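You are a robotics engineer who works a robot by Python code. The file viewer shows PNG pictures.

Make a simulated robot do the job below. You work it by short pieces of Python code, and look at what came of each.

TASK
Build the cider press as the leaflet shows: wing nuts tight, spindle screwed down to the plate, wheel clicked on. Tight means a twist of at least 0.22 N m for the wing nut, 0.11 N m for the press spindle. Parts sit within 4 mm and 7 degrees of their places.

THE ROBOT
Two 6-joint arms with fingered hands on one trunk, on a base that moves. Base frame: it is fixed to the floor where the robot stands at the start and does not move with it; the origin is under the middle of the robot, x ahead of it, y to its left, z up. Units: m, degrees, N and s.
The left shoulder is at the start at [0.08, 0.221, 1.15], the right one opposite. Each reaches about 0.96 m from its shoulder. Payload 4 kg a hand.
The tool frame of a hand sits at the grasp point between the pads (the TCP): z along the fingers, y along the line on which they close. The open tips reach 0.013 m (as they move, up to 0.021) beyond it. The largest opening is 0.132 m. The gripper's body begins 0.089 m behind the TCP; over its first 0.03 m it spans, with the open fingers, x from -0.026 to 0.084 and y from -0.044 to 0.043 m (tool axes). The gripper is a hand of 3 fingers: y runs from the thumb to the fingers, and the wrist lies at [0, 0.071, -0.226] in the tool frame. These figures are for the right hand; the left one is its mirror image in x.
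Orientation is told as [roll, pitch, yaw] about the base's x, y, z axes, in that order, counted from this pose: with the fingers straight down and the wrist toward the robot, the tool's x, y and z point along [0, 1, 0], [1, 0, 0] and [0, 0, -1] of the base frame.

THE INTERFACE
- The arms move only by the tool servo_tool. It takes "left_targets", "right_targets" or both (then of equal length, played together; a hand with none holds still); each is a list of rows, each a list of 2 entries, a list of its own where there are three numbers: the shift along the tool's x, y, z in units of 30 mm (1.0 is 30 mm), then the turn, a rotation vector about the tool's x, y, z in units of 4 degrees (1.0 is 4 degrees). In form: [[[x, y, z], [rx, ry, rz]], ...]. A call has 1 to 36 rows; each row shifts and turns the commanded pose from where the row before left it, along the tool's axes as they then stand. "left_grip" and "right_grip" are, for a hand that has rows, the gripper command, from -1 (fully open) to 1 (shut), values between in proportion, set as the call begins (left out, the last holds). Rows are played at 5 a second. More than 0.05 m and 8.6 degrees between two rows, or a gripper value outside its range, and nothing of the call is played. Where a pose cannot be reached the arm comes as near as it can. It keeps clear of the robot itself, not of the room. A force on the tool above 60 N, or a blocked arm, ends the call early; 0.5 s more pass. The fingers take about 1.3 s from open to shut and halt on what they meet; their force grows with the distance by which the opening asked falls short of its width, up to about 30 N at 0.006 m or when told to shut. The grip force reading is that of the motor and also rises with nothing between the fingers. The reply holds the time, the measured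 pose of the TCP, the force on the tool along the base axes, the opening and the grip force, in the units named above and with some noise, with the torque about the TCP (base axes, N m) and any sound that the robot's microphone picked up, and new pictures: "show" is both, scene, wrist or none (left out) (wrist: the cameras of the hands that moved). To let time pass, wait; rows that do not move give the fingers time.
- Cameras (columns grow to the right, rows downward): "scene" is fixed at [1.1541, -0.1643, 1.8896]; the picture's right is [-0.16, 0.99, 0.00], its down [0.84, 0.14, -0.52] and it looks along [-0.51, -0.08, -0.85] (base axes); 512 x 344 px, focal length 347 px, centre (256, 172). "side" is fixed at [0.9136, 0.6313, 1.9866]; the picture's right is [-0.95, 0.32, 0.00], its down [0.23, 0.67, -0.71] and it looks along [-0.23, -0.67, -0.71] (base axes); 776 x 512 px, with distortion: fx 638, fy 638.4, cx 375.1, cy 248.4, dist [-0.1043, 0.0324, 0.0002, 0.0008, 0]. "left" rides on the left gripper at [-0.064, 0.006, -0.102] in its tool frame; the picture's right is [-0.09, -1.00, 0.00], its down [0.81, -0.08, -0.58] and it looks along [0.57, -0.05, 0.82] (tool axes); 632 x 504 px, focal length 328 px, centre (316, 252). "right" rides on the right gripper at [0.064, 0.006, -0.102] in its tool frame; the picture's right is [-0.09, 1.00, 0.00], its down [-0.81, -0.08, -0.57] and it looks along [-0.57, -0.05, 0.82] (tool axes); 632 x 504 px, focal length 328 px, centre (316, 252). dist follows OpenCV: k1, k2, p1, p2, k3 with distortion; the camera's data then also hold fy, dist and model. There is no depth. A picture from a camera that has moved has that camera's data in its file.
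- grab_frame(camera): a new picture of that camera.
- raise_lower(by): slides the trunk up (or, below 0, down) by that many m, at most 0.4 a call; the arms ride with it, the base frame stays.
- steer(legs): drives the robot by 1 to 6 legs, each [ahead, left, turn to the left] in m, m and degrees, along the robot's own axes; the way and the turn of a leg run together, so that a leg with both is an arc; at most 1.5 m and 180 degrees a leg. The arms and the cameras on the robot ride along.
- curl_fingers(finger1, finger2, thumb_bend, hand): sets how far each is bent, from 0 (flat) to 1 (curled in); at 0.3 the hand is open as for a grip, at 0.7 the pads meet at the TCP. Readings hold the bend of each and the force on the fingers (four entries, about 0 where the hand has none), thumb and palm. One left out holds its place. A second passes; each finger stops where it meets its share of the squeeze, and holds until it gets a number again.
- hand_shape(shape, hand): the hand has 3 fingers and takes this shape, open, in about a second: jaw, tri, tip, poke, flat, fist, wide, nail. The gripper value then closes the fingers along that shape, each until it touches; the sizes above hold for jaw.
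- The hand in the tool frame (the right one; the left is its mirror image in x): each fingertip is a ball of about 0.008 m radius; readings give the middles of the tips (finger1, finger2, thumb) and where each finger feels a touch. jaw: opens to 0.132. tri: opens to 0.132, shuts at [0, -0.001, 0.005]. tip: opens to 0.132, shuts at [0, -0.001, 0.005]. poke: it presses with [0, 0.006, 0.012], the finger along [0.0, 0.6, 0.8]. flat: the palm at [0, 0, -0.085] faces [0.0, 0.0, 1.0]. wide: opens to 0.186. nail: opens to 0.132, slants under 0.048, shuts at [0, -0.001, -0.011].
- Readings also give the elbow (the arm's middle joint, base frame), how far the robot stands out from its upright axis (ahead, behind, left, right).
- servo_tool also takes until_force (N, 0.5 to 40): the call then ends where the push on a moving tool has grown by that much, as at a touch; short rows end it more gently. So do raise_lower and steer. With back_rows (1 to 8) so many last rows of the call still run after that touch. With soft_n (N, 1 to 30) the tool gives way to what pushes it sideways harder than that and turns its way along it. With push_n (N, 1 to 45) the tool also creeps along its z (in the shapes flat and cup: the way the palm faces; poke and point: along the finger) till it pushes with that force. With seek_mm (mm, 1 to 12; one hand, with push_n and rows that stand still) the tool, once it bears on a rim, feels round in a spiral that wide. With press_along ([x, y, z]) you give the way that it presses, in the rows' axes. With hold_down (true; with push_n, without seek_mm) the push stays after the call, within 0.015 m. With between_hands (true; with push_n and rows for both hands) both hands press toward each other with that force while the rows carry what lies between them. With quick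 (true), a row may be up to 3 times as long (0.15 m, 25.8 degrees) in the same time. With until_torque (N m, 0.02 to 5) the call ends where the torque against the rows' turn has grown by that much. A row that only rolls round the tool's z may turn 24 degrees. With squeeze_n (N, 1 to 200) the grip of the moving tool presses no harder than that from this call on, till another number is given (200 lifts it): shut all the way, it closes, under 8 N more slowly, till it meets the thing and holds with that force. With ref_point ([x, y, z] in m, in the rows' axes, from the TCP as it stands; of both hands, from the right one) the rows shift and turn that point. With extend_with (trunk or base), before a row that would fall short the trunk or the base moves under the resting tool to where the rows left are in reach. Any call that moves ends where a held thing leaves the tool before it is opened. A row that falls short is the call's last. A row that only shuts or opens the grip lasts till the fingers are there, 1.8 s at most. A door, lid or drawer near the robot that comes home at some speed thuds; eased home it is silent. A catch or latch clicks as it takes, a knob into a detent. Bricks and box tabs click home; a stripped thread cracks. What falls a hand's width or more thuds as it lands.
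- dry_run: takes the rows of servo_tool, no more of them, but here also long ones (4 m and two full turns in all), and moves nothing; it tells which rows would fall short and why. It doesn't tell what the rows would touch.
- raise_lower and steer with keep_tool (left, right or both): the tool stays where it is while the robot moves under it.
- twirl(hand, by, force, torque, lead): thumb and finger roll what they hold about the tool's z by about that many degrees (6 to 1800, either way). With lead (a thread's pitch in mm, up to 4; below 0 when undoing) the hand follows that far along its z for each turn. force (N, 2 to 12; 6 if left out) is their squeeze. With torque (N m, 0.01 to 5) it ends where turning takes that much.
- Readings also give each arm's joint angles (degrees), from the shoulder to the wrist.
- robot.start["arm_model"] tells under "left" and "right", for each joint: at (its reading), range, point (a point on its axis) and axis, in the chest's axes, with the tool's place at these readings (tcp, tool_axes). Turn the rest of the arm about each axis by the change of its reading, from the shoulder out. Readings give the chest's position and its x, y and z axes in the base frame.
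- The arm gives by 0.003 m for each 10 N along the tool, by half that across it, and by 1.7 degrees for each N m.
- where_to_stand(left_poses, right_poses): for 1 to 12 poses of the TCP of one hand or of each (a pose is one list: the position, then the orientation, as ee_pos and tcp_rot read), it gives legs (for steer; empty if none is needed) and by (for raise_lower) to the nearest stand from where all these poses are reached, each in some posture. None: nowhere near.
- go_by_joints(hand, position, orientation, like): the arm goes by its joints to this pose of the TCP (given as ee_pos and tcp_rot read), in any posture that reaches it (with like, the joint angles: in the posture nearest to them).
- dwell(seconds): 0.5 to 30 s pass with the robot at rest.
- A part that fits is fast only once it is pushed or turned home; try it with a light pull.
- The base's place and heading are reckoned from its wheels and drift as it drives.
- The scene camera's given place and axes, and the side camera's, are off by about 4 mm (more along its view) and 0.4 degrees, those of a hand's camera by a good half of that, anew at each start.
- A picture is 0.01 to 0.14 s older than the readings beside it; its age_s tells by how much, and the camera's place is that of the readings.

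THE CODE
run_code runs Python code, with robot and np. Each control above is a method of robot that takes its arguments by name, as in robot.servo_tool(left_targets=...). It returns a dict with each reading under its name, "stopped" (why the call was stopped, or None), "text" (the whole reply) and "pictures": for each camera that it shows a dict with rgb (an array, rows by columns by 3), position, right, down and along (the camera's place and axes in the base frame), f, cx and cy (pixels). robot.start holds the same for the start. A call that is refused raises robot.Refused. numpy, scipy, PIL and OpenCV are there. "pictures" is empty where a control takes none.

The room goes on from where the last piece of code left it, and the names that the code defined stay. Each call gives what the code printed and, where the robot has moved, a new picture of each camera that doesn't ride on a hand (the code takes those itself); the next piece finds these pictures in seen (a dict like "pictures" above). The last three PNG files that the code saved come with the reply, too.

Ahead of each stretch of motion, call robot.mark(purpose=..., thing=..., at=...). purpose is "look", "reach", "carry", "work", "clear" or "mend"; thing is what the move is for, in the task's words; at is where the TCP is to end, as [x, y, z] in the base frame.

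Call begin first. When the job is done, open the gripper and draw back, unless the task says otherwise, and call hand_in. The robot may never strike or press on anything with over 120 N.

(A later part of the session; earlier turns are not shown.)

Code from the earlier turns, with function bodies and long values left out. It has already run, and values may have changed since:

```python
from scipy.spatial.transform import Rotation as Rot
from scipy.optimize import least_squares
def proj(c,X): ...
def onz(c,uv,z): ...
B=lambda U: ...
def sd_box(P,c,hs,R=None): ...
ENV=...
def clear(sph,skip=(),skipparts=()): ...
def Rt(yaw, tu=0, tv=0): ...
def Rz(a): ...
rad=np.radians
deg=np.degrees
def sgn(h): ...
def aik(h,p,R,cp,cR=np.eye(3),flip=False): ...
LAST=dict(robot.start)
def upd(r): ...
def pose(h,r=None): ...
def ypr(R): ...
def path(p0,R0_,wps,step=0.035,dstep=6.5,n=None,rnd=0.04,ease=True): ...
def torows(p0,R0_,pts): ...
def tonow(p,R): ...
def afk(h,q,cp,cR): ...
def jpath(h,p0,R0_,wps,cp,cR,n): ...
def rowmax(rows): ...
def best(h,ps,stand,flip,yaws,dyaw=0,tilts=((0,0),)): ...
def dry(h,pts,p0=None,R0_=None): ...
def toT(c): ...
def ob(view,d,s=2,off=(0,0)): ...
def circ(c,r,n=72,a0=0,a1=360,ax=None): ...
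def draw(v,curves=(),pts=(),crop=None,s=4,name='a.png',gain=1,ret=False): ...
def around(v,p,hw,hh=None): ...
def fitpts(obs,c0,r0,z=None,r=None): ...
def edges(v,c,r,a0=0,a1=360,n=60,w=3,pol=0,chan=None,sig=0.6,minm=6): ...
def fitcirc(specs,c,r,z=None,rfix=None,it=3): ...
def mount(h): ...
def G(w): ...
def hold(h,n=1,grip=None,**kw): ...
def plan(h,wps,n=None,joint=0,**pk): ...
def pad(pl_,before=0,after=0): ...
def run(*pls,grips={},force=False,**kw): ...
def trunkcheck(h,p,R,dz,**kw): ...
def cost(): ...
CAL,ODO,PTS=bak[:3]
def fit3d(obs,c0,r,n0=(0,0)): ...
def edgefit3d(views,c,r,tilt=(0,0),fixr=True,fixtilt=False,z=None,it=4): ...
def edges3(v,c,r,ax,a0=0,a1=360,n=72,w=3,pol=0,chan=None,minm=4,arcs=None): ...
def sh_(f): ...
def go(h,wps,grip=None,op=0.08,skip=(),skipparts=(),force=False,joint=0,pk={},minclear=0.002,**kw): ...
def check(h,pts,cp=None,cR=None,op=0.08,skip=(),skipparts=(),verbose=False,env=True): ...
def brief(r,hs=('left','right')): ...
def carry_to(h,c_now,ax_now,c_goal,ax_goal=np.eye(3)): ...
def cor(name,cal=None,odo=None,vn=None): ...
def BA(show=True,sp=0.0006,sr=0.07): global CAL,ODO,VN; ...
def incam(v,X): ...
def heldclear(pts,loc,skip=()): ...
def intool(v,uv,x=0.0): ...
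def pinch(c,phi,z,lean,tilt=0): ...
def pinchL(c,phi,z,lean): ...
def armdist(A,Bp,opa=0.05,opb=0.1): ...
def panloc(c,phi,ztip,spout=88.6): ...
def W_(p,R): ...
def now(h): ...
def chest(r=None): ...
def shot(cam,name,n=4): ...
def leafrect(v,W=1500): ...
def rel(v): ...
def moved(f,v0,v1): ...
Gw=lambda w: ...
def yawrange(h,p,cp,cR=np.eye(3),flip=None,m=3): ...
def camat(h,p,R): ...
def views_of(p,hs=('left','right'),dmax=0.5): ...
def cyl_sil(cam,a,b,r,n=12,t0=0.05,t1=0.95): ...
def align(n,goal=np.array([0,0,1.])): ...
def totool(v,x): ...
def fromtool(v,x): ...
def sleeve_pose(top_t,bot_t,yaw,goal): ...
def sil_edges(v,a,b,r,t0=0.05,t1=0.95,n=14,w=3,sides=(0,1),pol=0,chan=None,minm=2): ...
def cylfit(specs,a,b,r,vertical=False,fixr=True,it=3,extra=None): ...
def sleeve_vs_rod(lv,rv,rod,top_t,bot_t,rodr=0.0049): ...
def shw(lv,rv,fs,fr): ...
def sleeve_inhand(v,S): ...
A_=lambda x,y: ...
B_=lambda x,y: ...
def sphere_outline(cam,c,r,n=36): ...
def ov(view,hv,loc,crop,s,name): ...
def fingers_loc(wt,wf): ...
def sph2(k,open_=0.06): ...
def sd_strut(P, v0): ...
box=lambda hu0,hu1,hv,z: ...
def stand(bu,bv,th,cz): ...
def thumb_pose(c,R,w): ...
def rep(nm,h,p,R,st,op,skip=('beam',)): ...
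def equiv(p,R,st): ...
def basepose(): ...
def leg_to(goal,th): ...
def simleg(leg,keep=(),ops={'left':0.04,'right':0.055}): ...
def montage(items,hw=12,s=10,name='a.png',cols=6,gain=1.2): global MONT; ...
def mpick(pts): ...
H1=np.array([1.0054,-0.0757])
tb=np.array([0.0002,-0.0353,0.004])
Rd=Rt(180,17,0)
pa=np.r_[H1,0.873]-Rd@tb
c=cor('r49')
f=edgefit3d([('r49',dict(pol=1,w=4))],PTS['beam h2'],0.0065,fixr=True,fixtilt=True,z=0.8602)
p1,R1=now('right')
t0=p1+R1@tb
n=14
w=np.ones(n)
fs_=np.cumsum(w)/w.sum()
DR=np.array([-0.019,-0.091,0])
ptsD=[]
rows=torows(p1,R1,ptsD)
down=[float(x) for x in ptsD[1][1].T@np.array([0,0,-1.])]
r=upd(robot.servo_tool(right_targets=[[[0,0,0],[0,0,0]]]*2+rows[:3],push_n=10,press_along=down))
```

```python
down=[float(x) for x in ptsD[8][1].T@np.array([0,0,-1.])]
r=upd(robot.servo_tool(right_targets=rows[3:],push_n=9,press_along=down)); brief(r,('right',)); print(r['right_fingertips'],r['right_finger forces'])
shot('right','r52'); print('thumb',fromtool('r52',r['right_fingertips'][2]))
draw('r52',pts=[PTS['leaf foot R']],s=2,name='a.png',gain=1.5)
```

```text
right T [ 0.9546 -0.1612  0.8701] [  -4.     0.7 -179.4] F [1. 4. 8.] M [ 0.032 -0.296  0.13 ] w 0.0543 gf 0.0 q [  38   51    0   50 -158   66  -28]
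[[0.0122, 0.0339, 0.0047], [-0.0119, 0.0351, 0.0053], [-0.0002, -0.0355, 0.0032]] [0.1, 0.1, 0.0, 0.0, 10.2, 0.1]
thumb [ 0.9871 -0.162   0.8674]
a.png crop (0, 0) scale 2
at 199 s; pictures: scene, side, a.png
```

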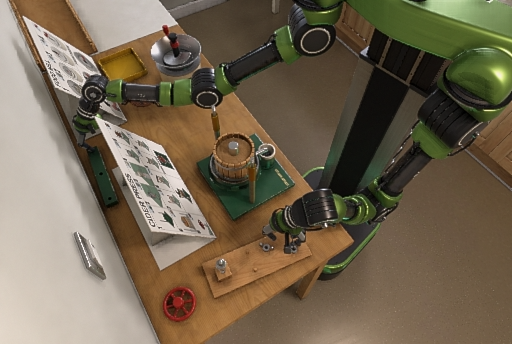

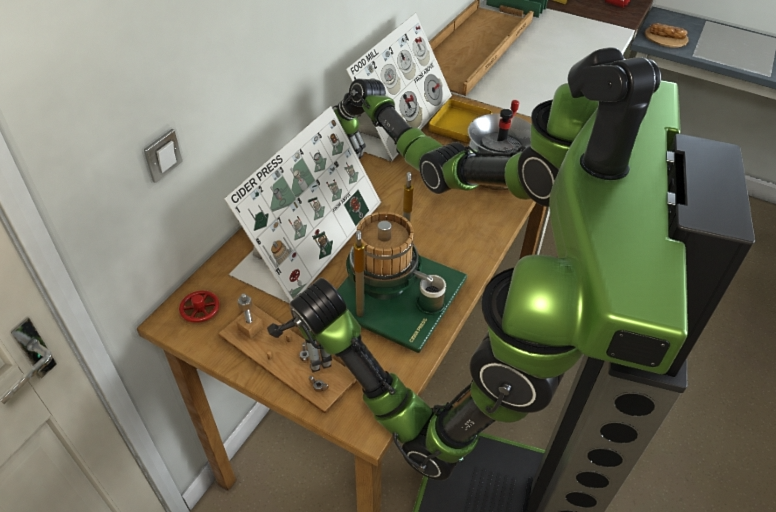

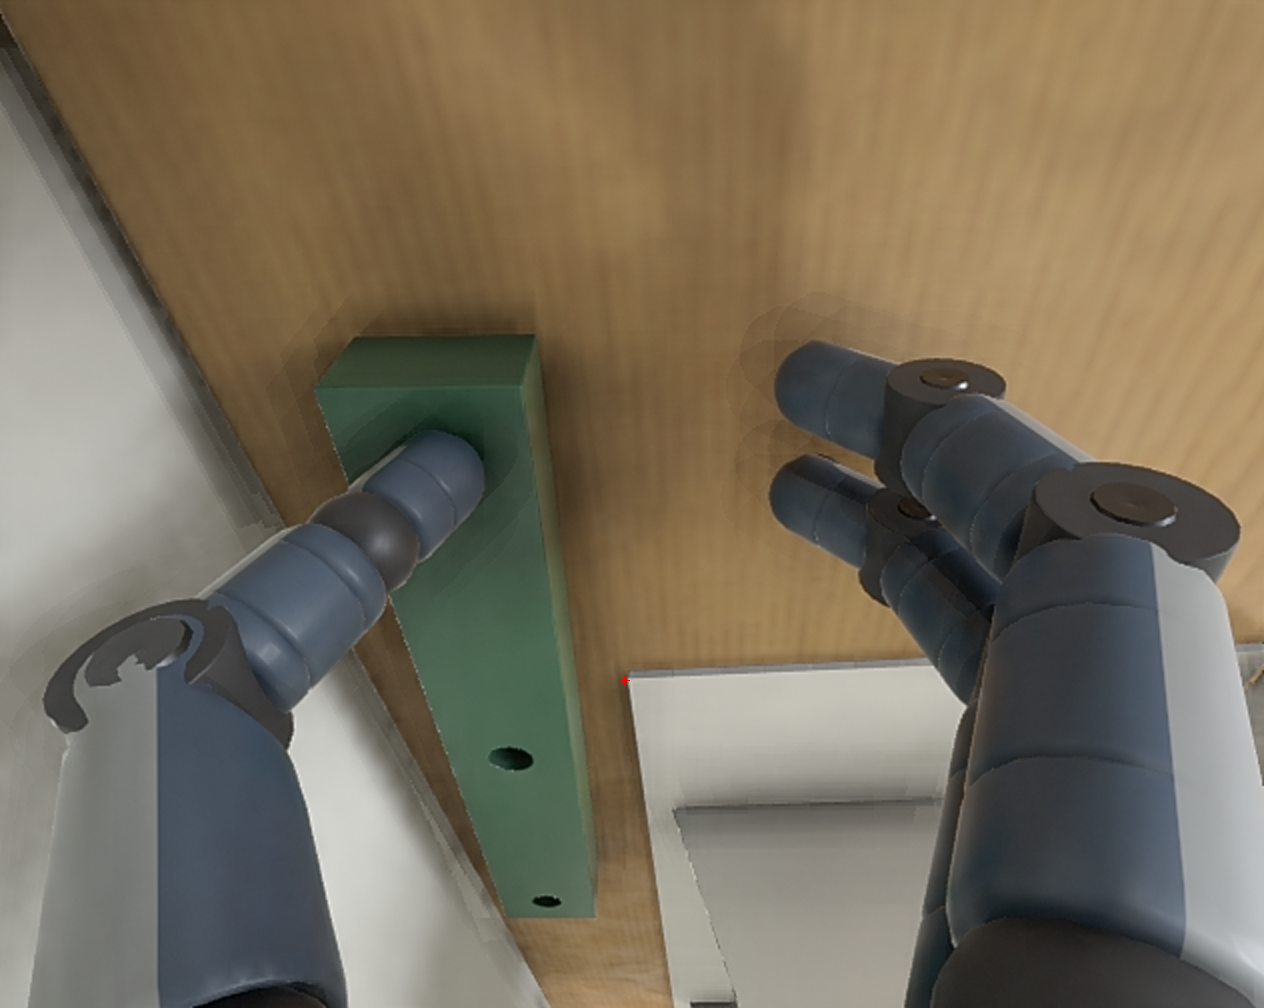

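```python
BL_,BW_,BT_=0.252,0.0372,0.021
BM={'h1':(0,-0.108,0),'h2':(0,0,0),'h3':(0,0.108,0),'c1':(BW_/2,-BL_/2,0),'c2':(-BW_/2,-BL_/2,0),'c3':(BW_/2,BL_/2,0),'c4':(-BW_/2,BL_/2,0)}
for i in '1234': BM['b'+i]=BM['c'+i][:2]+(-BT_,)
BM={k:np.array(v,float) for k,v in BM.items()}
def beamfit(obs,c0,R0_,flat=False,prior=None):
    def un(d): return (c0+d[:3]*[1,1,0 if flat else 1],Rot.from_rotvec(d[3:]*[0 if flat else 1,0 if flat else 1,1]).as_matrix()@R0_)
    def f(d):
        c,R=un(d); return np.r_[np.concatenate([proj(cor(v),c+R@BM[k])[0]-uv for v,k,uv in obs]),d*0.5 if prior is None else d/prior]
    s=least_squares(f,np.zeros(6),x_scale=1e-3,loss='soft_l1'); c,R=un(s.x)
    return c,R,np.round(np.linalg.norm(s.fun[:-6].reshape(-1,2),axis=1),1)
def beamcurves(c,R):
    E=[('c1','c2'),('c2','c4'),('c4','c3'),('c3','c1'),('b1','b2'),('b2','b4'),('b4','b3'),('b3','b1'),('c1','b1'),('c2','b2'),('c3','b3'),('c4','b4')]
    L=np.vstack([np.linspace(BM[a],BM[b],max(4,int(np.linalg.norm(BM[a]-BM[b])/0.004))) for a,b in E])
    Hs=np.vstack([circ(BM[k],r,30) for k,r in(('h1',0.0057),('h2',0.0065),('h3',0.0057))])
    return [c+L@R.T,c+Hs@R.T]
obs=[('r52',k,np.array(uv)/2) for k,uv in dict(c1=(317,386),c2=(524,386),b1=(356,337),b2=(534,335),h2=(511,758.5),h3=(546.5,901.5),c4=(592,917),c3=(508,917)).items()]
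bc,bR,res=beamfit(obs,np.array([0.998,-0.055,0.8603]),Rz(rad(-5)),flat=True); byaw=deg(np.arctan2(bR[1,0],bR[0,0])); print(bc,byaw,res)
c=cor('r52'); print('foot',onz(c,np.array([628,679])/2,0.842),'edge',onz(c,np.array([150,310])/2,0.8395))
draw('r52',beamcurves(bc,bR),crop=(140,150,340,480),s=3,name='a.png',gain=1.5)
st=chest()
for tu in (26,28):
  for du in (0.015,0.018):
    Rg=Rz(rad(byaw))@Rt(180,tu,0); pg=bc+bR@np.array([-du,0,0]); pg[2]=0.855; pg=pg-Rg@np.array([0,0,0.0045])
    print(tu,du,pg.round(4)); rep('  open','right',pg,Rg,st,0.085); rep('  shut','right',pg,Rg,st,(0.037+2*du,max(0,0.034-2*du)))
```

```text
[ 0.9968 -0.0537  0.8603] -4.534374165130002 [0.7 0.4 0.5 2.  1.5 1.3 2.3 2.2]
foot [ 0.9608 -0.066   0.842 ] edge [ 1.0439 -0.1898  0.8395]
a.png crop (140, 150) scale 3
26 0.015 [ 0.9817 -0.0544  0.859 ]
  open [  35   54    0   38 -143   62  -18] 21 {'table': (0.021, 'fing'), 'wall': (0.001, 'fing'), 'leaf': (0.021, 'wrist'), 'rods': (0.025, 'elbow')}
  shut [  35   54    0   38 -143   62  -18] 21 {'table': (0.021, 'fing'), 'wall': (0.001, 'fing'), 'leaf': (0.021, 'wrist'), 'rods': (0.025, 'elbow')}
26 0.018 [ 0.9787 -0.0542  0.859 ]
  open [  35   53    0   40 -144   63  -17] 20 {'table': (0.021, 'fing'), 'wall': (0.004, 'fing'), 'leaf': (0.021, 'wrist'), 'rods': (0.024, 'elbow')}
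  shut [  35   53    0   40 -144   63  -17] 20 {'table': (0.021, 'fing'), 'wall': (0.004, 'fing'), 'leaf': (0.021, 'wrist'), 'rods': (0.024, 'elbow')}
28 0.015 [ 0.9817 -0.0546  0.859 ]
  open [  35   55    0   36 -141   62  -19] 23 {'table': (0.021, 'fing'), 'wall': (0.001, 'fing'), 'leaf': (0.029, 'wrist'), 'rods': (0.029, 'elbow')}
  shut [  35   55    0   36 -141   62  -19] 23 {'table': (0.021, 'fing'), 'wall': (0.001, 'fing'), 'leaf': (0.029, 'wrist'), 'rods': (0.029, 'elbow')}
28 0.018 [ 0.9787 -0.0543  0.859 ]
  open [  35   54    0   38 -141   63  -18] 23 {'table': (0.021, 'fing'), 'wall': (0.004, 'fing'), 'leaf': (0.028, 'wrist'), 'rods': (0.028, 'elbow')}
  shut [  35   54    0   38 -141   63  -18] 23 {'table': (0.021, 'fing'), 'wall': (0.004, 'fing'), 'leaf': (0.028, 'wrist'), 'rods': (0.028, 'elbow')}
at 199 s; pictures: a.png
```

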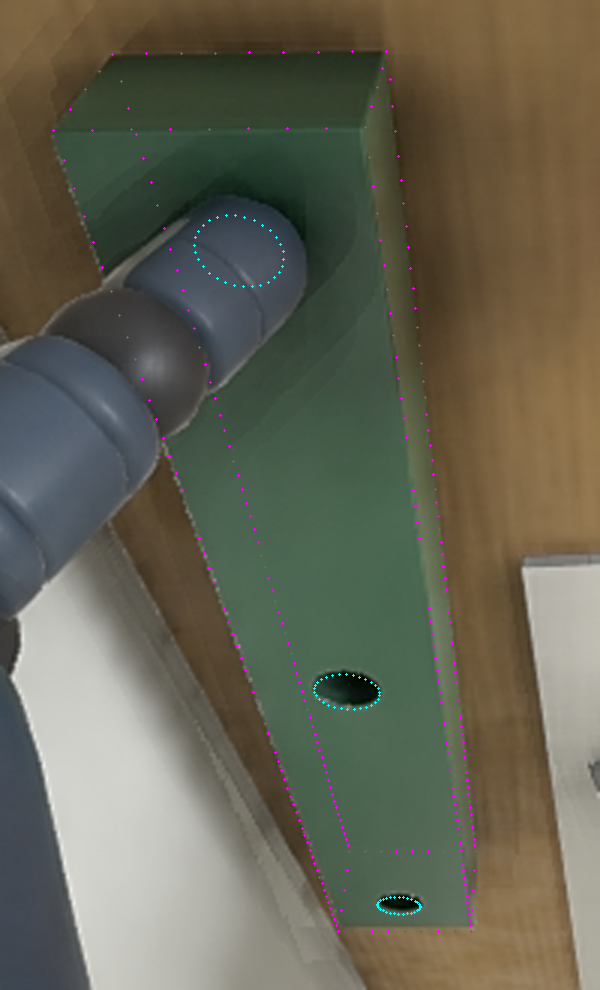

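```python
ENV['beam']=lambda P:sd_box((P-bc)@bR,(0,0,-BT_/2),(BW_/2,BL_/2,BT_/2))
Rg=Rz(rad(byaw))@Rt(180,26,-2); du=0.0165
cg=bc+bR@np.array([-du,-0.002,0]); cg[2]=0.8555; pg=cg-Rg@np.array([0,0,0.0045])
for nm,x in [('f1',(0.012,0.0145,0.005)),('f2',(-0.012,0.0145,0.005)),('th',(0,-0.05,0.004))]: print(nm,(pg+Rg@np.array(x)).round(4))
p1,R1=now('right'); ph=pg+[-0.002,0,0.026]
robot.mark(purpose='reach',thing='beam',at=list(B(pg)))
r=go('right',[(p1+[0,0.003,0.014],R1),(ph,Rg)],op=0.054,skip=('beam',),pk=dict(rnd=0.012))
if r is not None:
    r=upd(robot.curl_fingers(finger1=0.655,finger2=0.655,thumb_bend=0.45,hand='right')); brief(r,('right',)); print(r['right_fingertips'],r['right_bend'])
    shot('right','r53')
    draw('r53',beamcurves(bc,bR),pts=[PTS['leaf foot R']],s=2,name='a.png',gain=1.5)
```

```text
f1 [ 0.9651 -0.0638  0.8493]
f2 [ 0.9664 -0.0422  0.8598]
th [ 1.03   -0.0585  0.8577]
right rows 6 margin 6 max dq 4 clear (0.006, 'leaf2', 'cam', 0) q end [  35.   51.    0.   48. -144.   66.  -15.]
right T [ 0.9801 -0.056   0.8801] [-25.8   1.1 175.3] F [-1.3  0.2 -0.3] M [-0.021 -0.008  0.01 ] w 0.0552 gf 0.1 q [  35   51    0   49 -145   67  -14]
  at [ 0.9778 -0.0575  0.8812] [-25.78   1.16 175.12] err mm [-0.1 -1.1 -4.3]
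right T [ 0.9799 -0.0558  0.8798] [-25.8   1.1 175.3] F [ 0.  -0.3  0.4] M [ 0.007 -0.007  0.   ] w 0.0521 gf 0.0 q [  35   51    0   49 -145   67  -14]
[[0.0123, 0.0159, 0.0061], [-0.0121, 0.0172, 0.0042], [-0.0004, -0.0504, 0.0037]] [0.65, 0.65, 0.45]
a.png crop (0, 0) scale 2
at 202 s; pictures: scene, side, a.png
```

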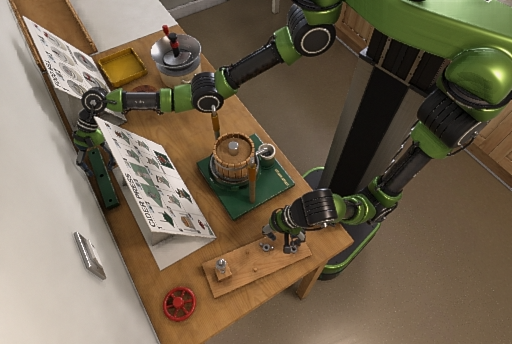

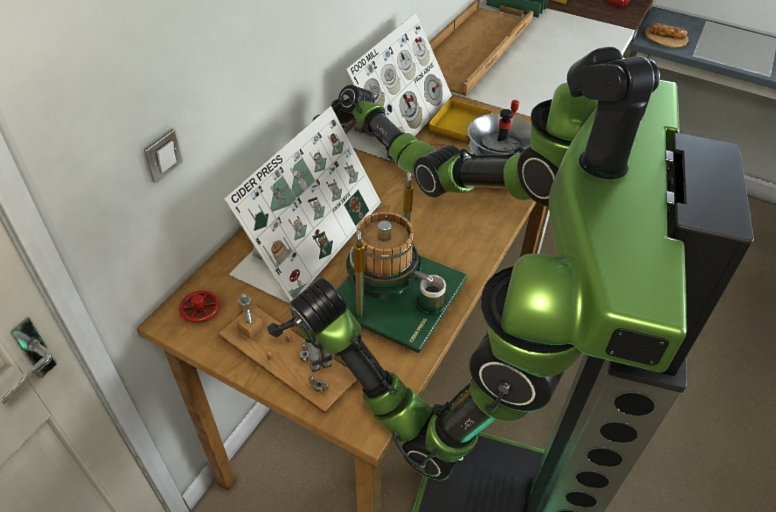

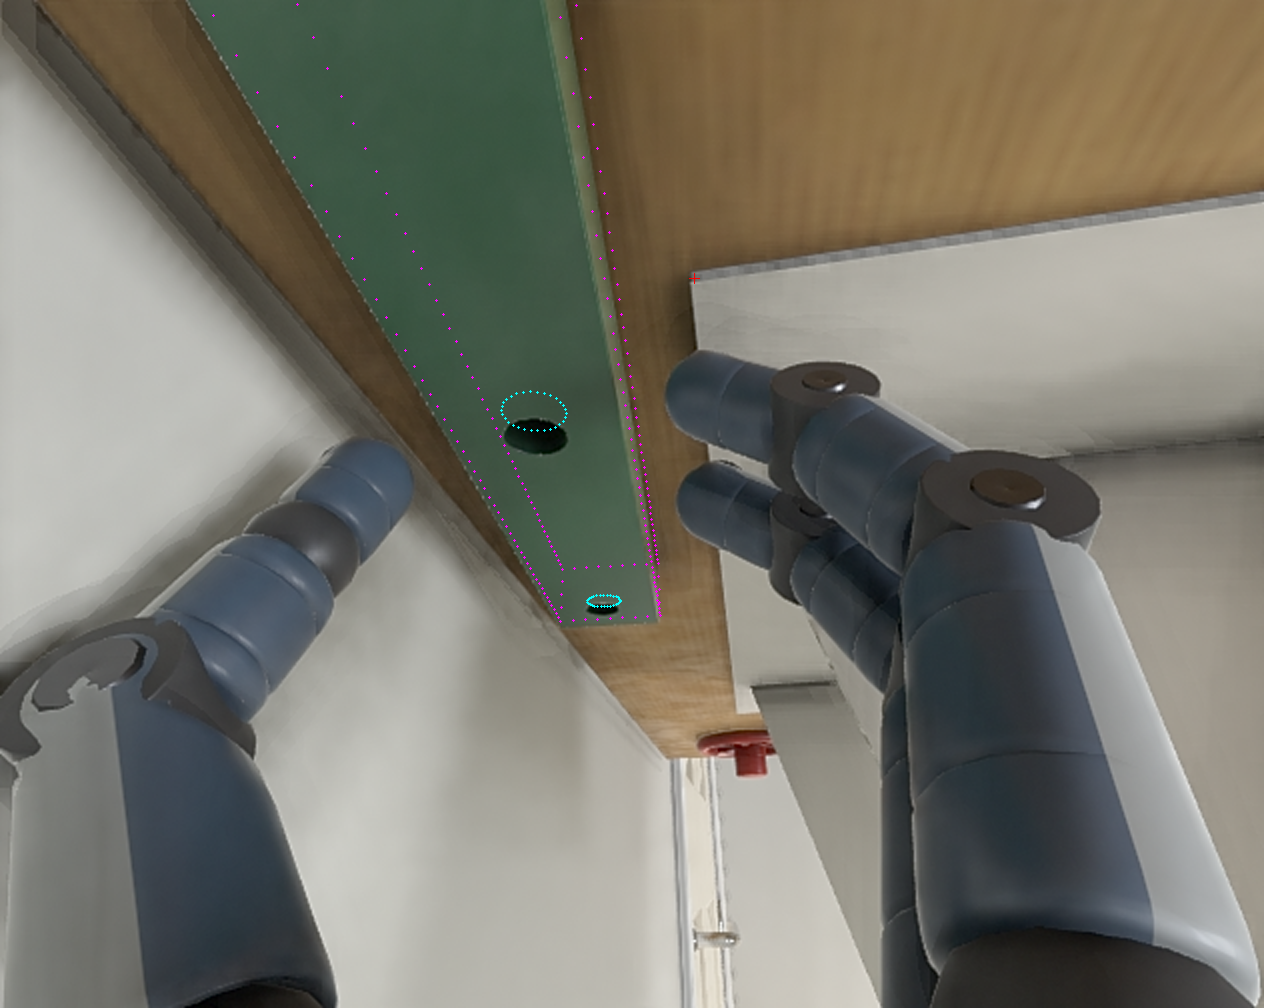

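```python
obs=[('r53',k,np.array(uv)/2) for k,uv in dict(h2=(535.5,436),h3=(602.5,608),c4=(657,624),c3=(560,628)).items()]
bc,bR,res=beamfit(obs,bc+[0.001,0.009,0],bR,flat=True); byaw=deg(np.arctan2(bR[1,0],bR[0,0])); print(bc,byaw,res)
c=cor('r53')
for uv in [(190,0),(390,345),(543,0),(620,410)]: print(((onz(c,np.array(uv)/2,0.8603)-bc)@bR).round(4))
draw('r53',beamcurves(bc,bR),crop=(80,0,380,330),s=3,name='a.png',gain=1.5)
Rg=Rz(rad(byaw))@Rt(180,26,-2)
cg=bc+bR@np.array([-0.0170,-0.004,0]); cg[2]=0.8560; pg=cg-Rg@np.array([0,0,0.0045])
for nm,x in [('f1',(0.012,0.016,0.005)),('f2',(-0.012,0.0165,0.005)),('th',(0,-0.05,0.004))]: print(nm,(pg+Rg@np.array(x)).round(4))
rep('pick','right',pg,Rg,chest(),(0.085,0.017),skip=()); print(pg-rel('r53')[0],pg-now('right')[0])
```

```text
[ 0.999  -0.0457  0.8603] -4.632450580981394 [0.1 0.8 0.4 0.1]
[ 0.0187 -0.0828  0.    ]
[ 0.0193 -0.0302  0.    ]
[-0.0185 -0.079   0.    ]
[-0.0189 -0.0068  0.    ]
a.png crop (80, 0) scale 3
f1 [ 0.9651 -0.0576  0.8497]
f2 [ 0.966  -0.036   0.8602]
th [ 1.0315 -0.0526  0.8582]
pick [  34   51    0   45 -143   63  -17] 21 {'table': (0.022, 'fing'), 'wall': (0.003, 'fing'), 'leaf': (0.016, 'wrist'), 'rods': (0.022, 'elbow'), 'beam': (0.007, 'fing')}
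[ 0.0038  0.0071 -0.0209] [ 0.0038  0.0071 -0.0209]
at 202 s; pictures: a.png
```

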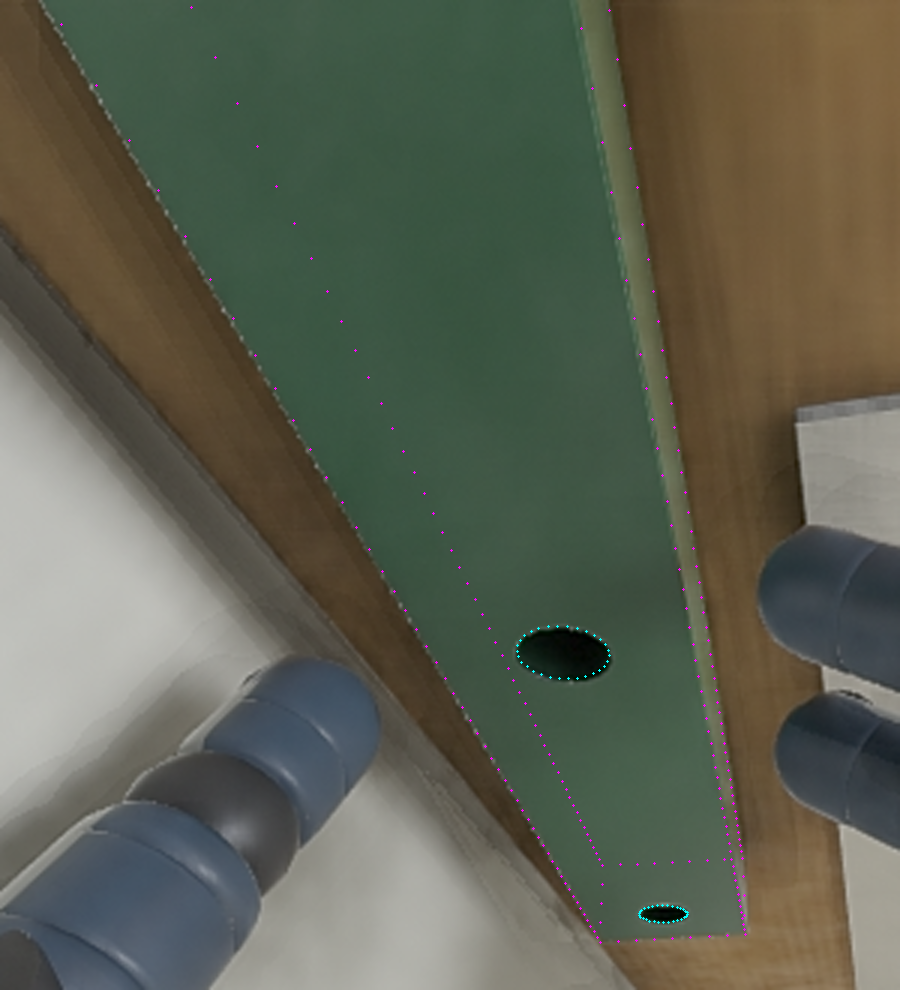

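```python
Rg=Rz(rad(byaw))@Rt(180,26,-1.3); pg=cg+[-0.0005,0,0]-Rg@np.array([0,0,0.0045])
p1,R1=now('right')
r=go('right',[(pg+[0,0,0.012],Rg),(pg,Rg)],op=(0.085,0.017),pk=dict(n=6,rnd=0.005),until_force=2.5,minclear=0.001)
shot('right','r54'); print([fromtool('r54',x).round(4) for x in r['right_fingertips']],r['right_finger forces'])
draw('r54',beamcurves(bc,bR),pts=[PTS['leaf foot R']],s=2,name='a.png',gain=1.5)
```

```text
right rows 6 margin 19 max dq 1 clear (0.002, 'wall', 'fing', 3) q end [  34.   52.    0.   44. -144.   63.  -17.]
right T [ 0.9843 -0.0493  0.859 ] [-26.3   1.4 175.8] F [0.5 0.6 1.6] M [-0.021 -0.008  0.   ] w 0.0515 gf 1.2 q [  35   52    0   43 -143   63  -17]
  at [ 0.9832 -0.0525  0.8601] [-26.23   1.35 175.6 ] err mm [ 2.3 -2.3  0.1]
[array([ 0.9665, -0.0597,  0.8506]), array([ 0.967 , -0.0385,  0.8613]), array([ 1.0337, -0.0544,  0.8582])] [1.1, 0.1, 0.1, 0.0, 0.6, 0.1]
a.png crop (0, 0) scale 2
at 204 s; pictures: scene, side, a.png
```

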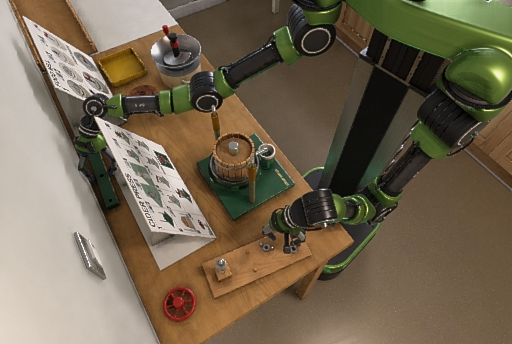

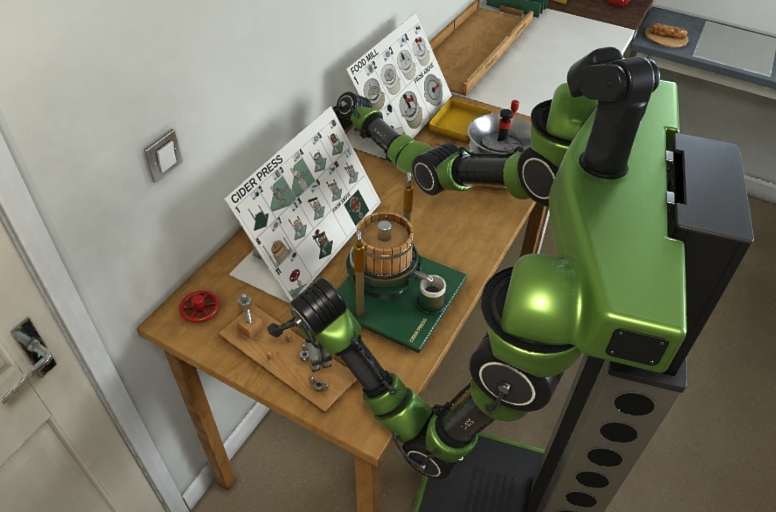

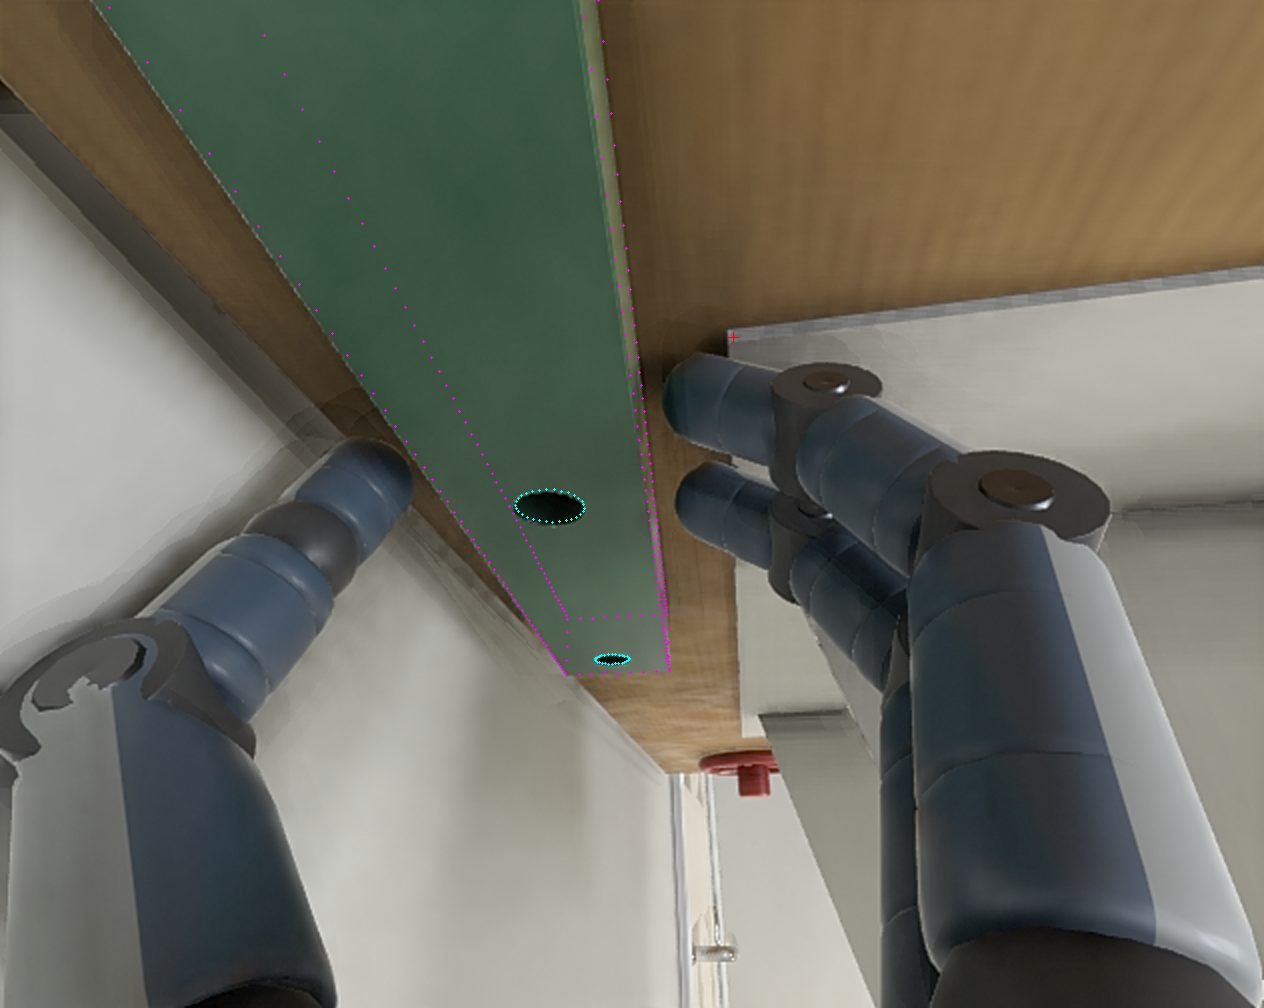

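```python
r=upd(robot.curl_fingers(finger1=0.8,finger2=0.8,thumb_bend=0.525,hand='right')); brief(r,('right',)); print(r['right_fingertips'],r['right_bend'],r['right_finger forces'])
shot('right','r55'); print([fromtool('r55',x).round(4) for x in r['right_fingertips']])
draw('r55',beamcurves(bc,bR),pts=[PTS['leaf foot R']],s=2,name='a.png',gain=1.5)
```

```text
right T [ 0.9839 -0.0493  0.8585] [-26.3   1.6 175.8] F [-0.9  1.4  0. ] M [-0.025 -0.058 -0.02 ] w 0.0372 gf 12.3 q [  35   52    0   44 -143   63  -18]
[[0.0124, 0.0044, 0.0001], [-0.012, 0.0035, -0.0003], [-0.0003, -0.0457, 0.004]] [0.73, 0.73, 0.47] [2.5, 10.9, 0.1, 0.1, 11.9, 0.0]
[array([ 0.9778, -0.0633,  0.854 ]), array([ 0.9801, -0.0417,  0.8652]), array([ 1.0287, -0.0541,  0.8574])]
a.png crop (0, 0) scale 2
at 205 s; pictures: scene, side, a.png
```

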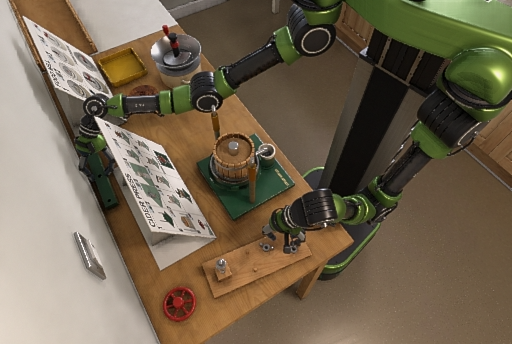

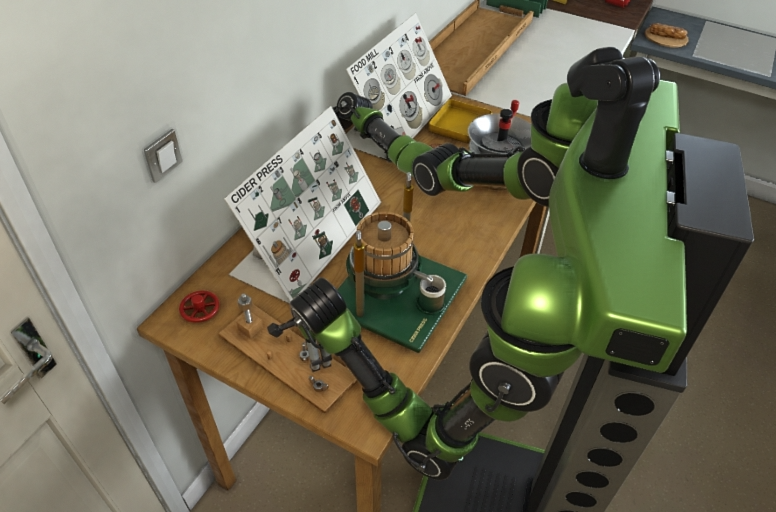

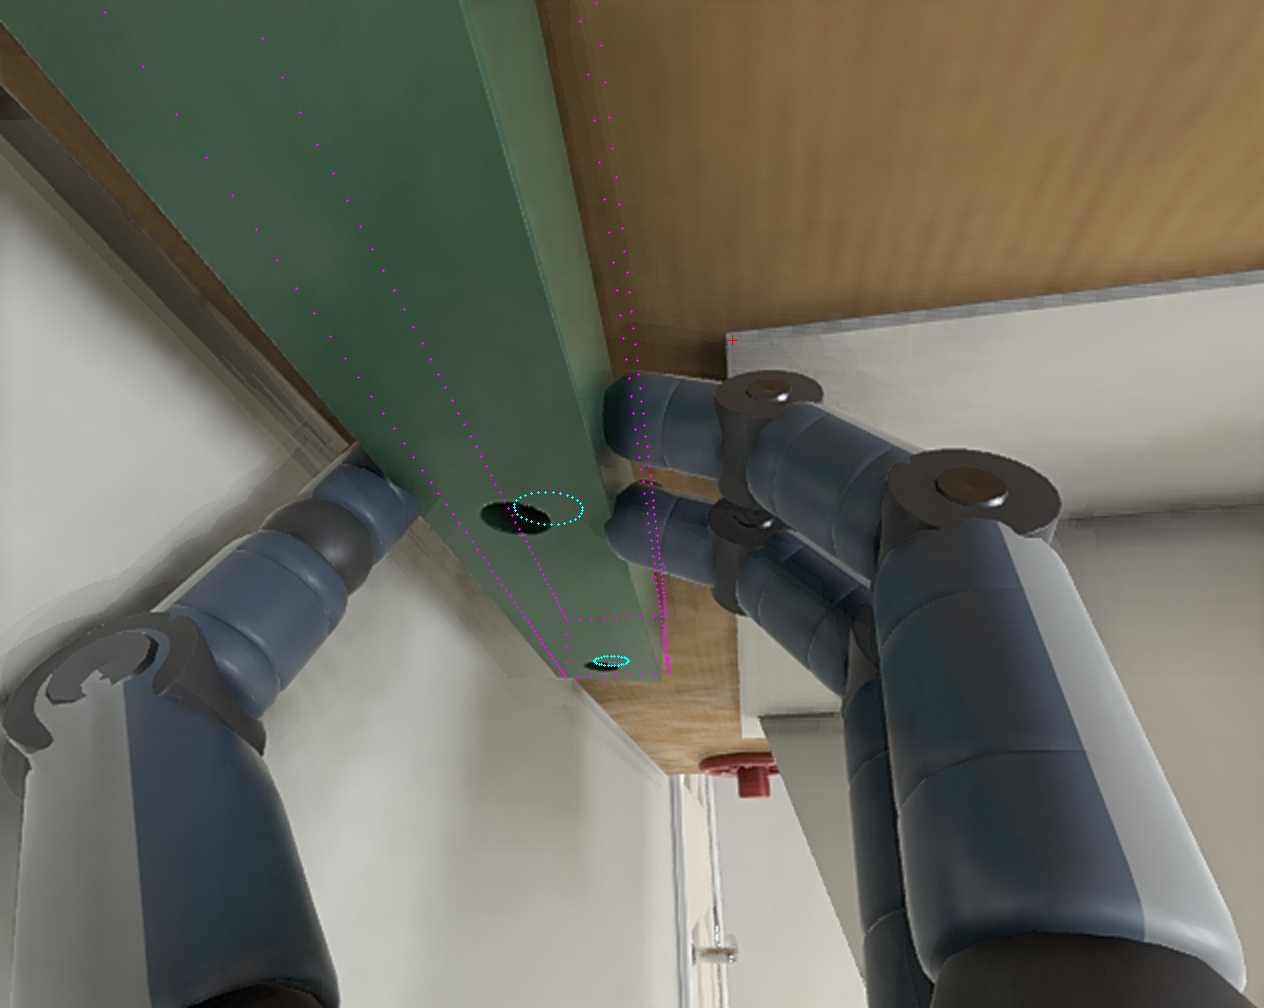

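```python
r=hold('right',2,grip=1.0); print(r['right_fingertips'],r['right_bend'],r['right_finger forces'],r['right_shape'])
shot('right','r56'); print([fromtool('r56',x).round(4) for x in r['right_fingertips']])
draw('r56',beamcurves(bc,bR),pts=[PTS['leaf foot R']],s=2,name='a.png',gain=1.5)
```

```text
right T [ 0.9841 -0.0495  0.8586] [-26.3   1.3 175.8] F [ 0.7 -0.5  0.3] M [0.009 0.086 0.04 ] w 0.0357 gf 29.9 q [  35   52    0   43 -143   63  -18]
[[0.012, 0.0066, 0.0033], [-0.0121, 0.0072, 0.0033], [-0.0002, -0.042, 0.0034]] [0.71, 0.71, 0.49] [13.8, 15.9, 0.0, 0.1, 30.4, 0.0] wide
[array([ 0.976 , -0.0617,  0.8513]), array([ 0.9768, -0.04  ,  0.8619]), array([ 1.0251, -0.0544,  0.8577])]
a.png crop (0, 0) scale 2
at 206 s; pictures: scene, side, a.png
```

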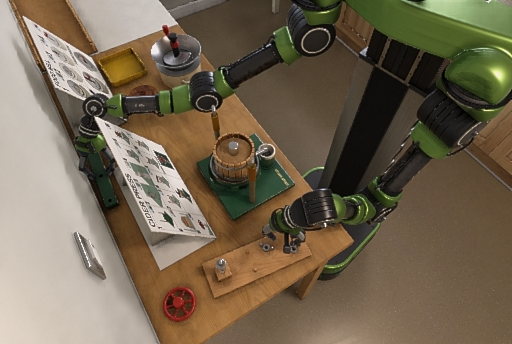

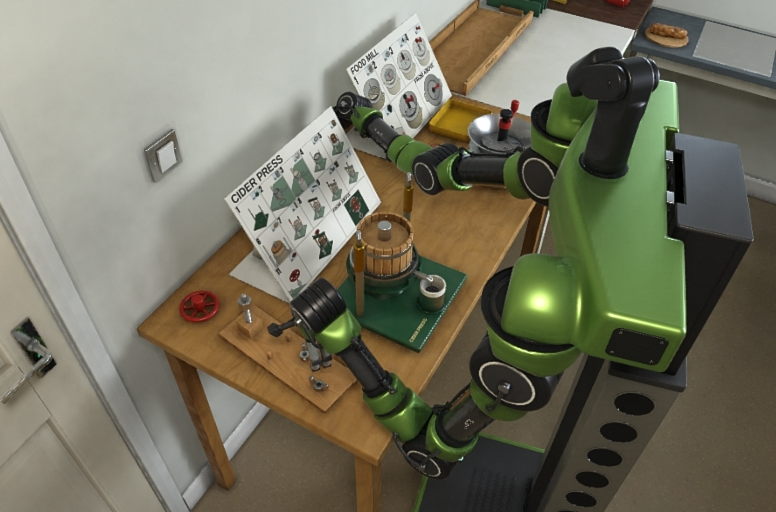

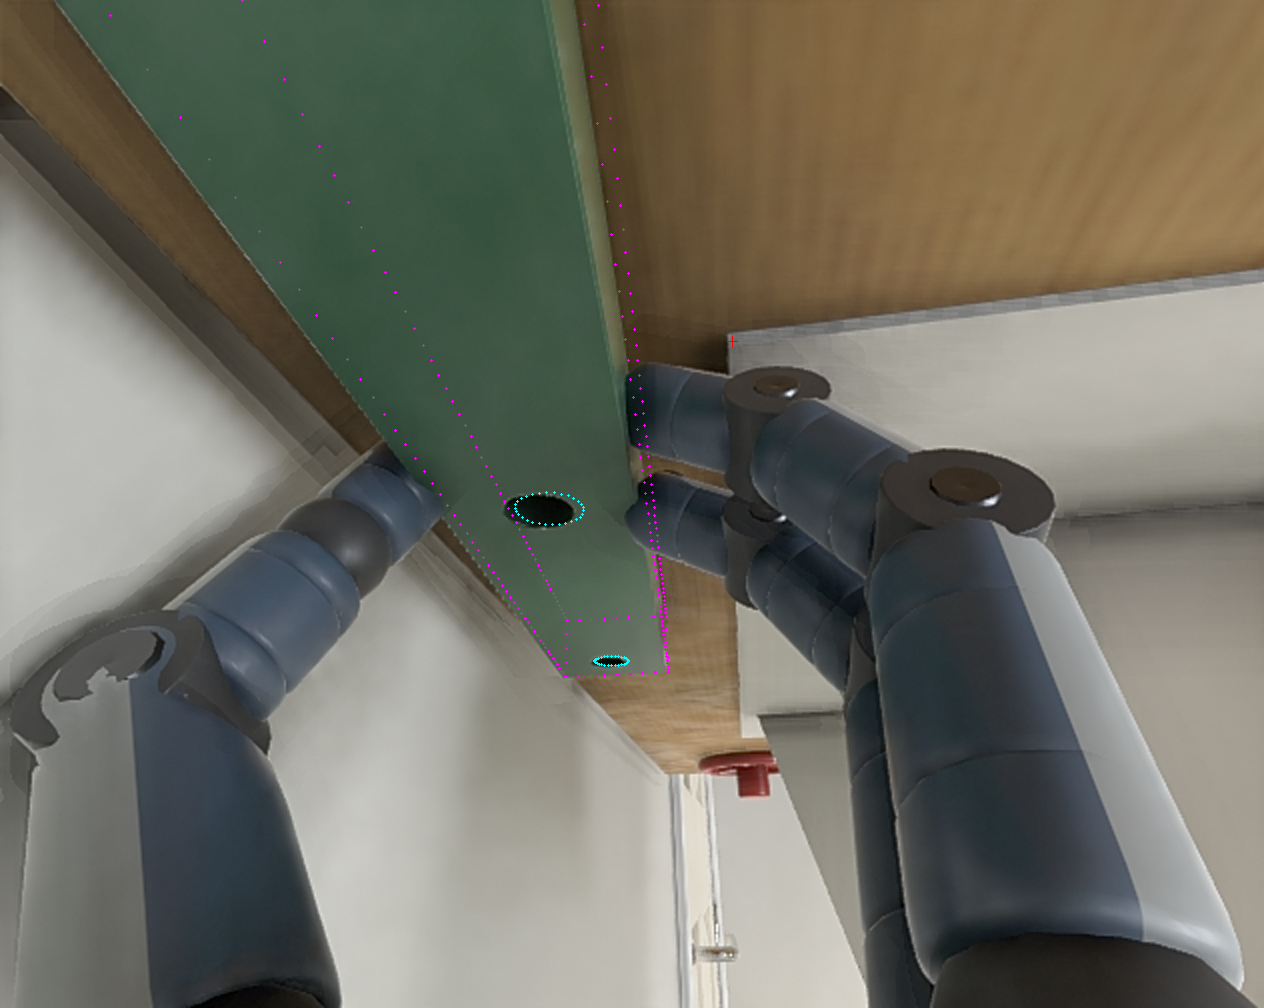

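```python
robot.mark(purpose='carry',thing='beam',at=list(B([0.597,0.205,1.096])))
p1,R1=now('right'); OPB=(0.068,0.0)
r=go('right',[(p1+[-0.002,0,0.012],R1),(p1+[-0.007,-0.022,0.03],R1)],op=OPB,skip=('beam',),pk=dict(n=4,rnd=0.008),minclear=-0.002)
print(r['right_fingertips'],r['right_finger forces'])
shot('right','r57'); pA,RA=rel('r56'); pB,RB_=rel('r57'); Q=RB_@RA.T
bc1=pB+Q@(bc+[0.001,0,0]-pA); bR1=Q@Rz(rad(0.4))@bR
draw('r57',beamcurves(bc1,bR1),s=2,name='a.png',gain=1.5)
cp,cR=chest(); DZ=1.585-cp[2]; p1,R1=now('right'); w=(9,)
for f in np.linspace(0,1,33):
    c_=clear(sph2(aik('right',p1+[0,0,DZ*f],R1,cp+[0,0,DZ*f],cR,True),OPB),skip=('beam','table'))
    if c_[0]<w[0]: w=c_+(f,)
print(DZ,w,LAST['trunk travel left (down, up)'])
locB=[(R1.T@(bc1+bR1@np.array([x,y,z])-p1),0.0) for x in(-BW_/2,BW_/2) for y in np.linspace(-BL_/2,BL_/2,12) for z in(0,-BT_)]
heldclear([(p1+[0,0,DZ*f],R1) for f in np.linspace(0,1,33)],locB,skip=('beam','table'))
```

```text
right rows 4 margin 21 max dq 2 clear (0.002, 'wall', 'fing', 0) q end [  37.   54.    0.   45. -143.   67.  -17.]
right T [ 0.9769 -0.0722  0.8905] [-26.2   1.2 175.8] F [-0.   0.4 -5.7] M [-0.033  0.069 -0.04 ] w 0.035 gf 29.7 q [  37   52    0   47 -143   68  -16]
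  at [ 0.9745 -0.0748  0.889 ] [-26.19   1.25 175.61] err mm [-1.5  0.  -0.7]
[[0.012, 0.0066, 0.0033], [-0.0121, 0.0072, 0.0035], [-0.0002, -0.042, 0.0034]] [13.9, 15.0, 0.0, 0.0, 29.1, 0.0]
a.png crop (0, 0) scale 2
0.31190000000000007 (0.006, 'leaf', 'fing', np.float64(0.53125)) [-0.525, 0.315]
held clear (0.03, 'strut', 'held', 0)
at 207 s; pictures: scene, side, a.png
```

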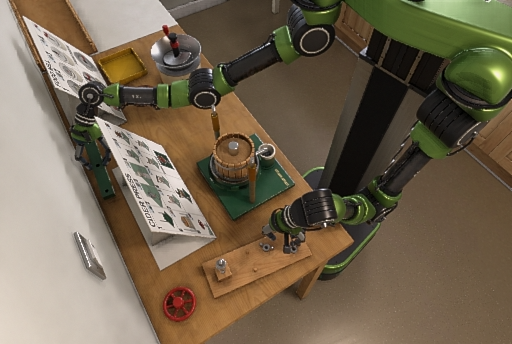

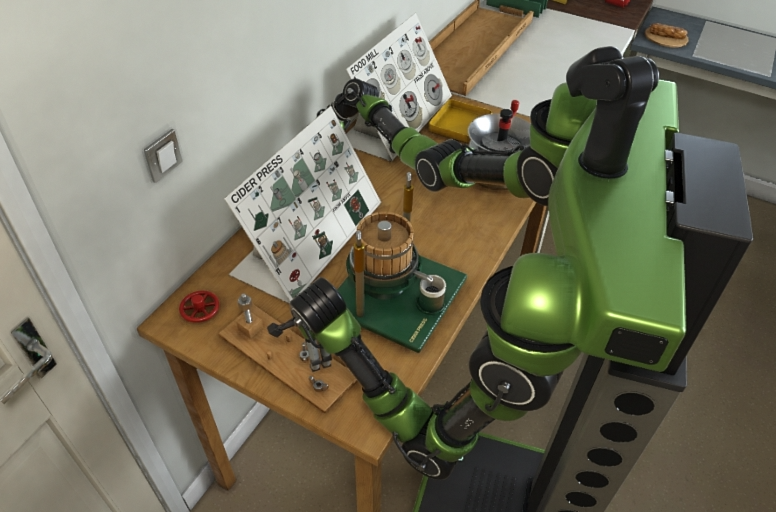

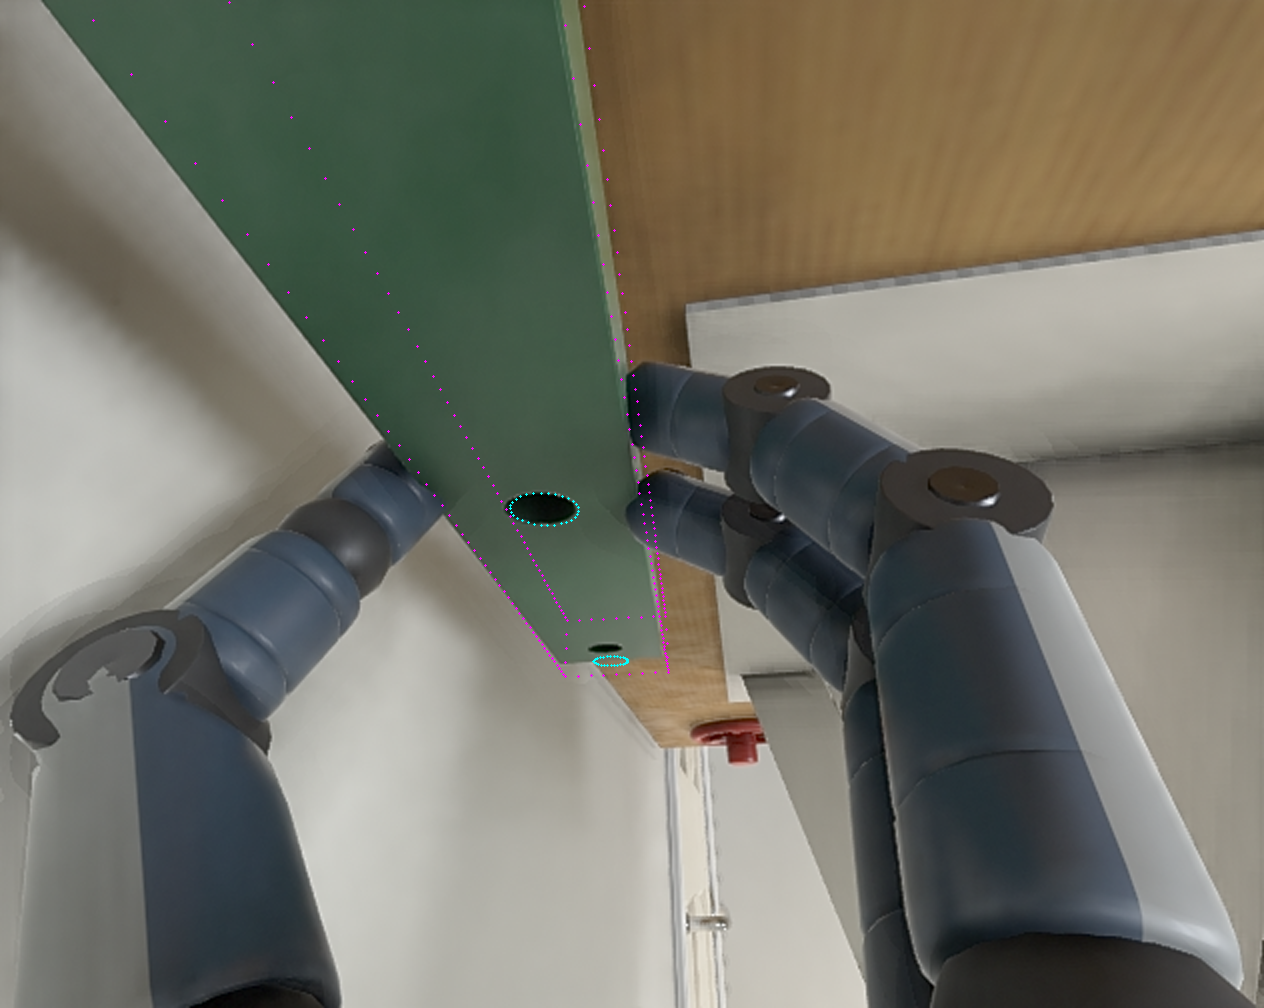

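```python
R2=Rt(0,2,0)@Rt(0).T@R1
r=go('right',[(p1+[0.002,-0.011,0.02],R2)],op=OPB,skip=('beam',),pk=dict(n=2))
p1,R1=now('right'); cp,cR=chest(); DZ=min(1.585-cp[2],0.312); w=(9,)
for f in np.linspace(0,1,33):
    c_=clear(sph2(aik('right',p1+[0,0,DZ*f],R1,cp+[0,0,DZ*f],cR,True),OPB),skip=('beam','table','wall'))
    if c_[0]<w[0]: w=c_+(f,)
print(w); w2=heldclear([(p1+[0,0,DZ*f],R1) for f in np.linspace(0,1,33)],locB,skip=('beam','table'))
if w[0]>0.008 and w2>0.01:
    r=upd(robot.raise_lower(by=float(DZ))); brief(r); print(r['right_finger forces'])
    shot('right','r58'); pB,RB_=rel('r58'); Q=RB_@RA.T
    bc1=pB+Q@(bc+[0.001,0,0]-pA); bR1=Q@Rz(rad(0.4))@bR
    draw('r58',beamcurves(bc1,bR1),s=2,name='a.png',gain=1.5)
```

```text
right rows 2 margin 22 max dq 2 clear (0.007, 'wall', 'fing', 1) q end [  38.   56.    0.   43. -141.   69.  -17.]
right T [ 0.9775 -0.0808  0.9096] [-28.2   1.3 175.8] F [-0.2 -0.1 -5.2] M [-0.082  0.073 -0.04 ] w 0.0352 gf 29.8 q [  38   55    0   45 -141   70  -16]
  at [ 0.9765 -0.0833  0.9101] [-28.28   1.29 175.62] err mm [-0.1  2.5  1. ]
(0.014, 'leaf', 'fing', np.float64(0.5))
held clear (0.029, 'wall', 'held', 0)
left T [0.6214 0.4941 1.2334] [  0.   -0.3 141.3] F [ 0.5 -0.2  0.9] M [ 0.015 -0.013  0.01 ] w 0.0401 gf 0.0 q [ -14   11    0  129   23 -105  157]
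right T [ 0.9795 -0.083   1.2217] [-28.2   1.3 175.8] F [-0.9  0.4 -4.9] M [-0.012  0.077  0.01 ] w 0.039 gf 30.0 q [  38   55    0   45 -141   70  -16]
[14.6, 17.7, 0.0, 0.0, 32.6, 0.1]
a.png crop (0, 0) scale 2
at 212 s; pictures: scene, side, a.png
```

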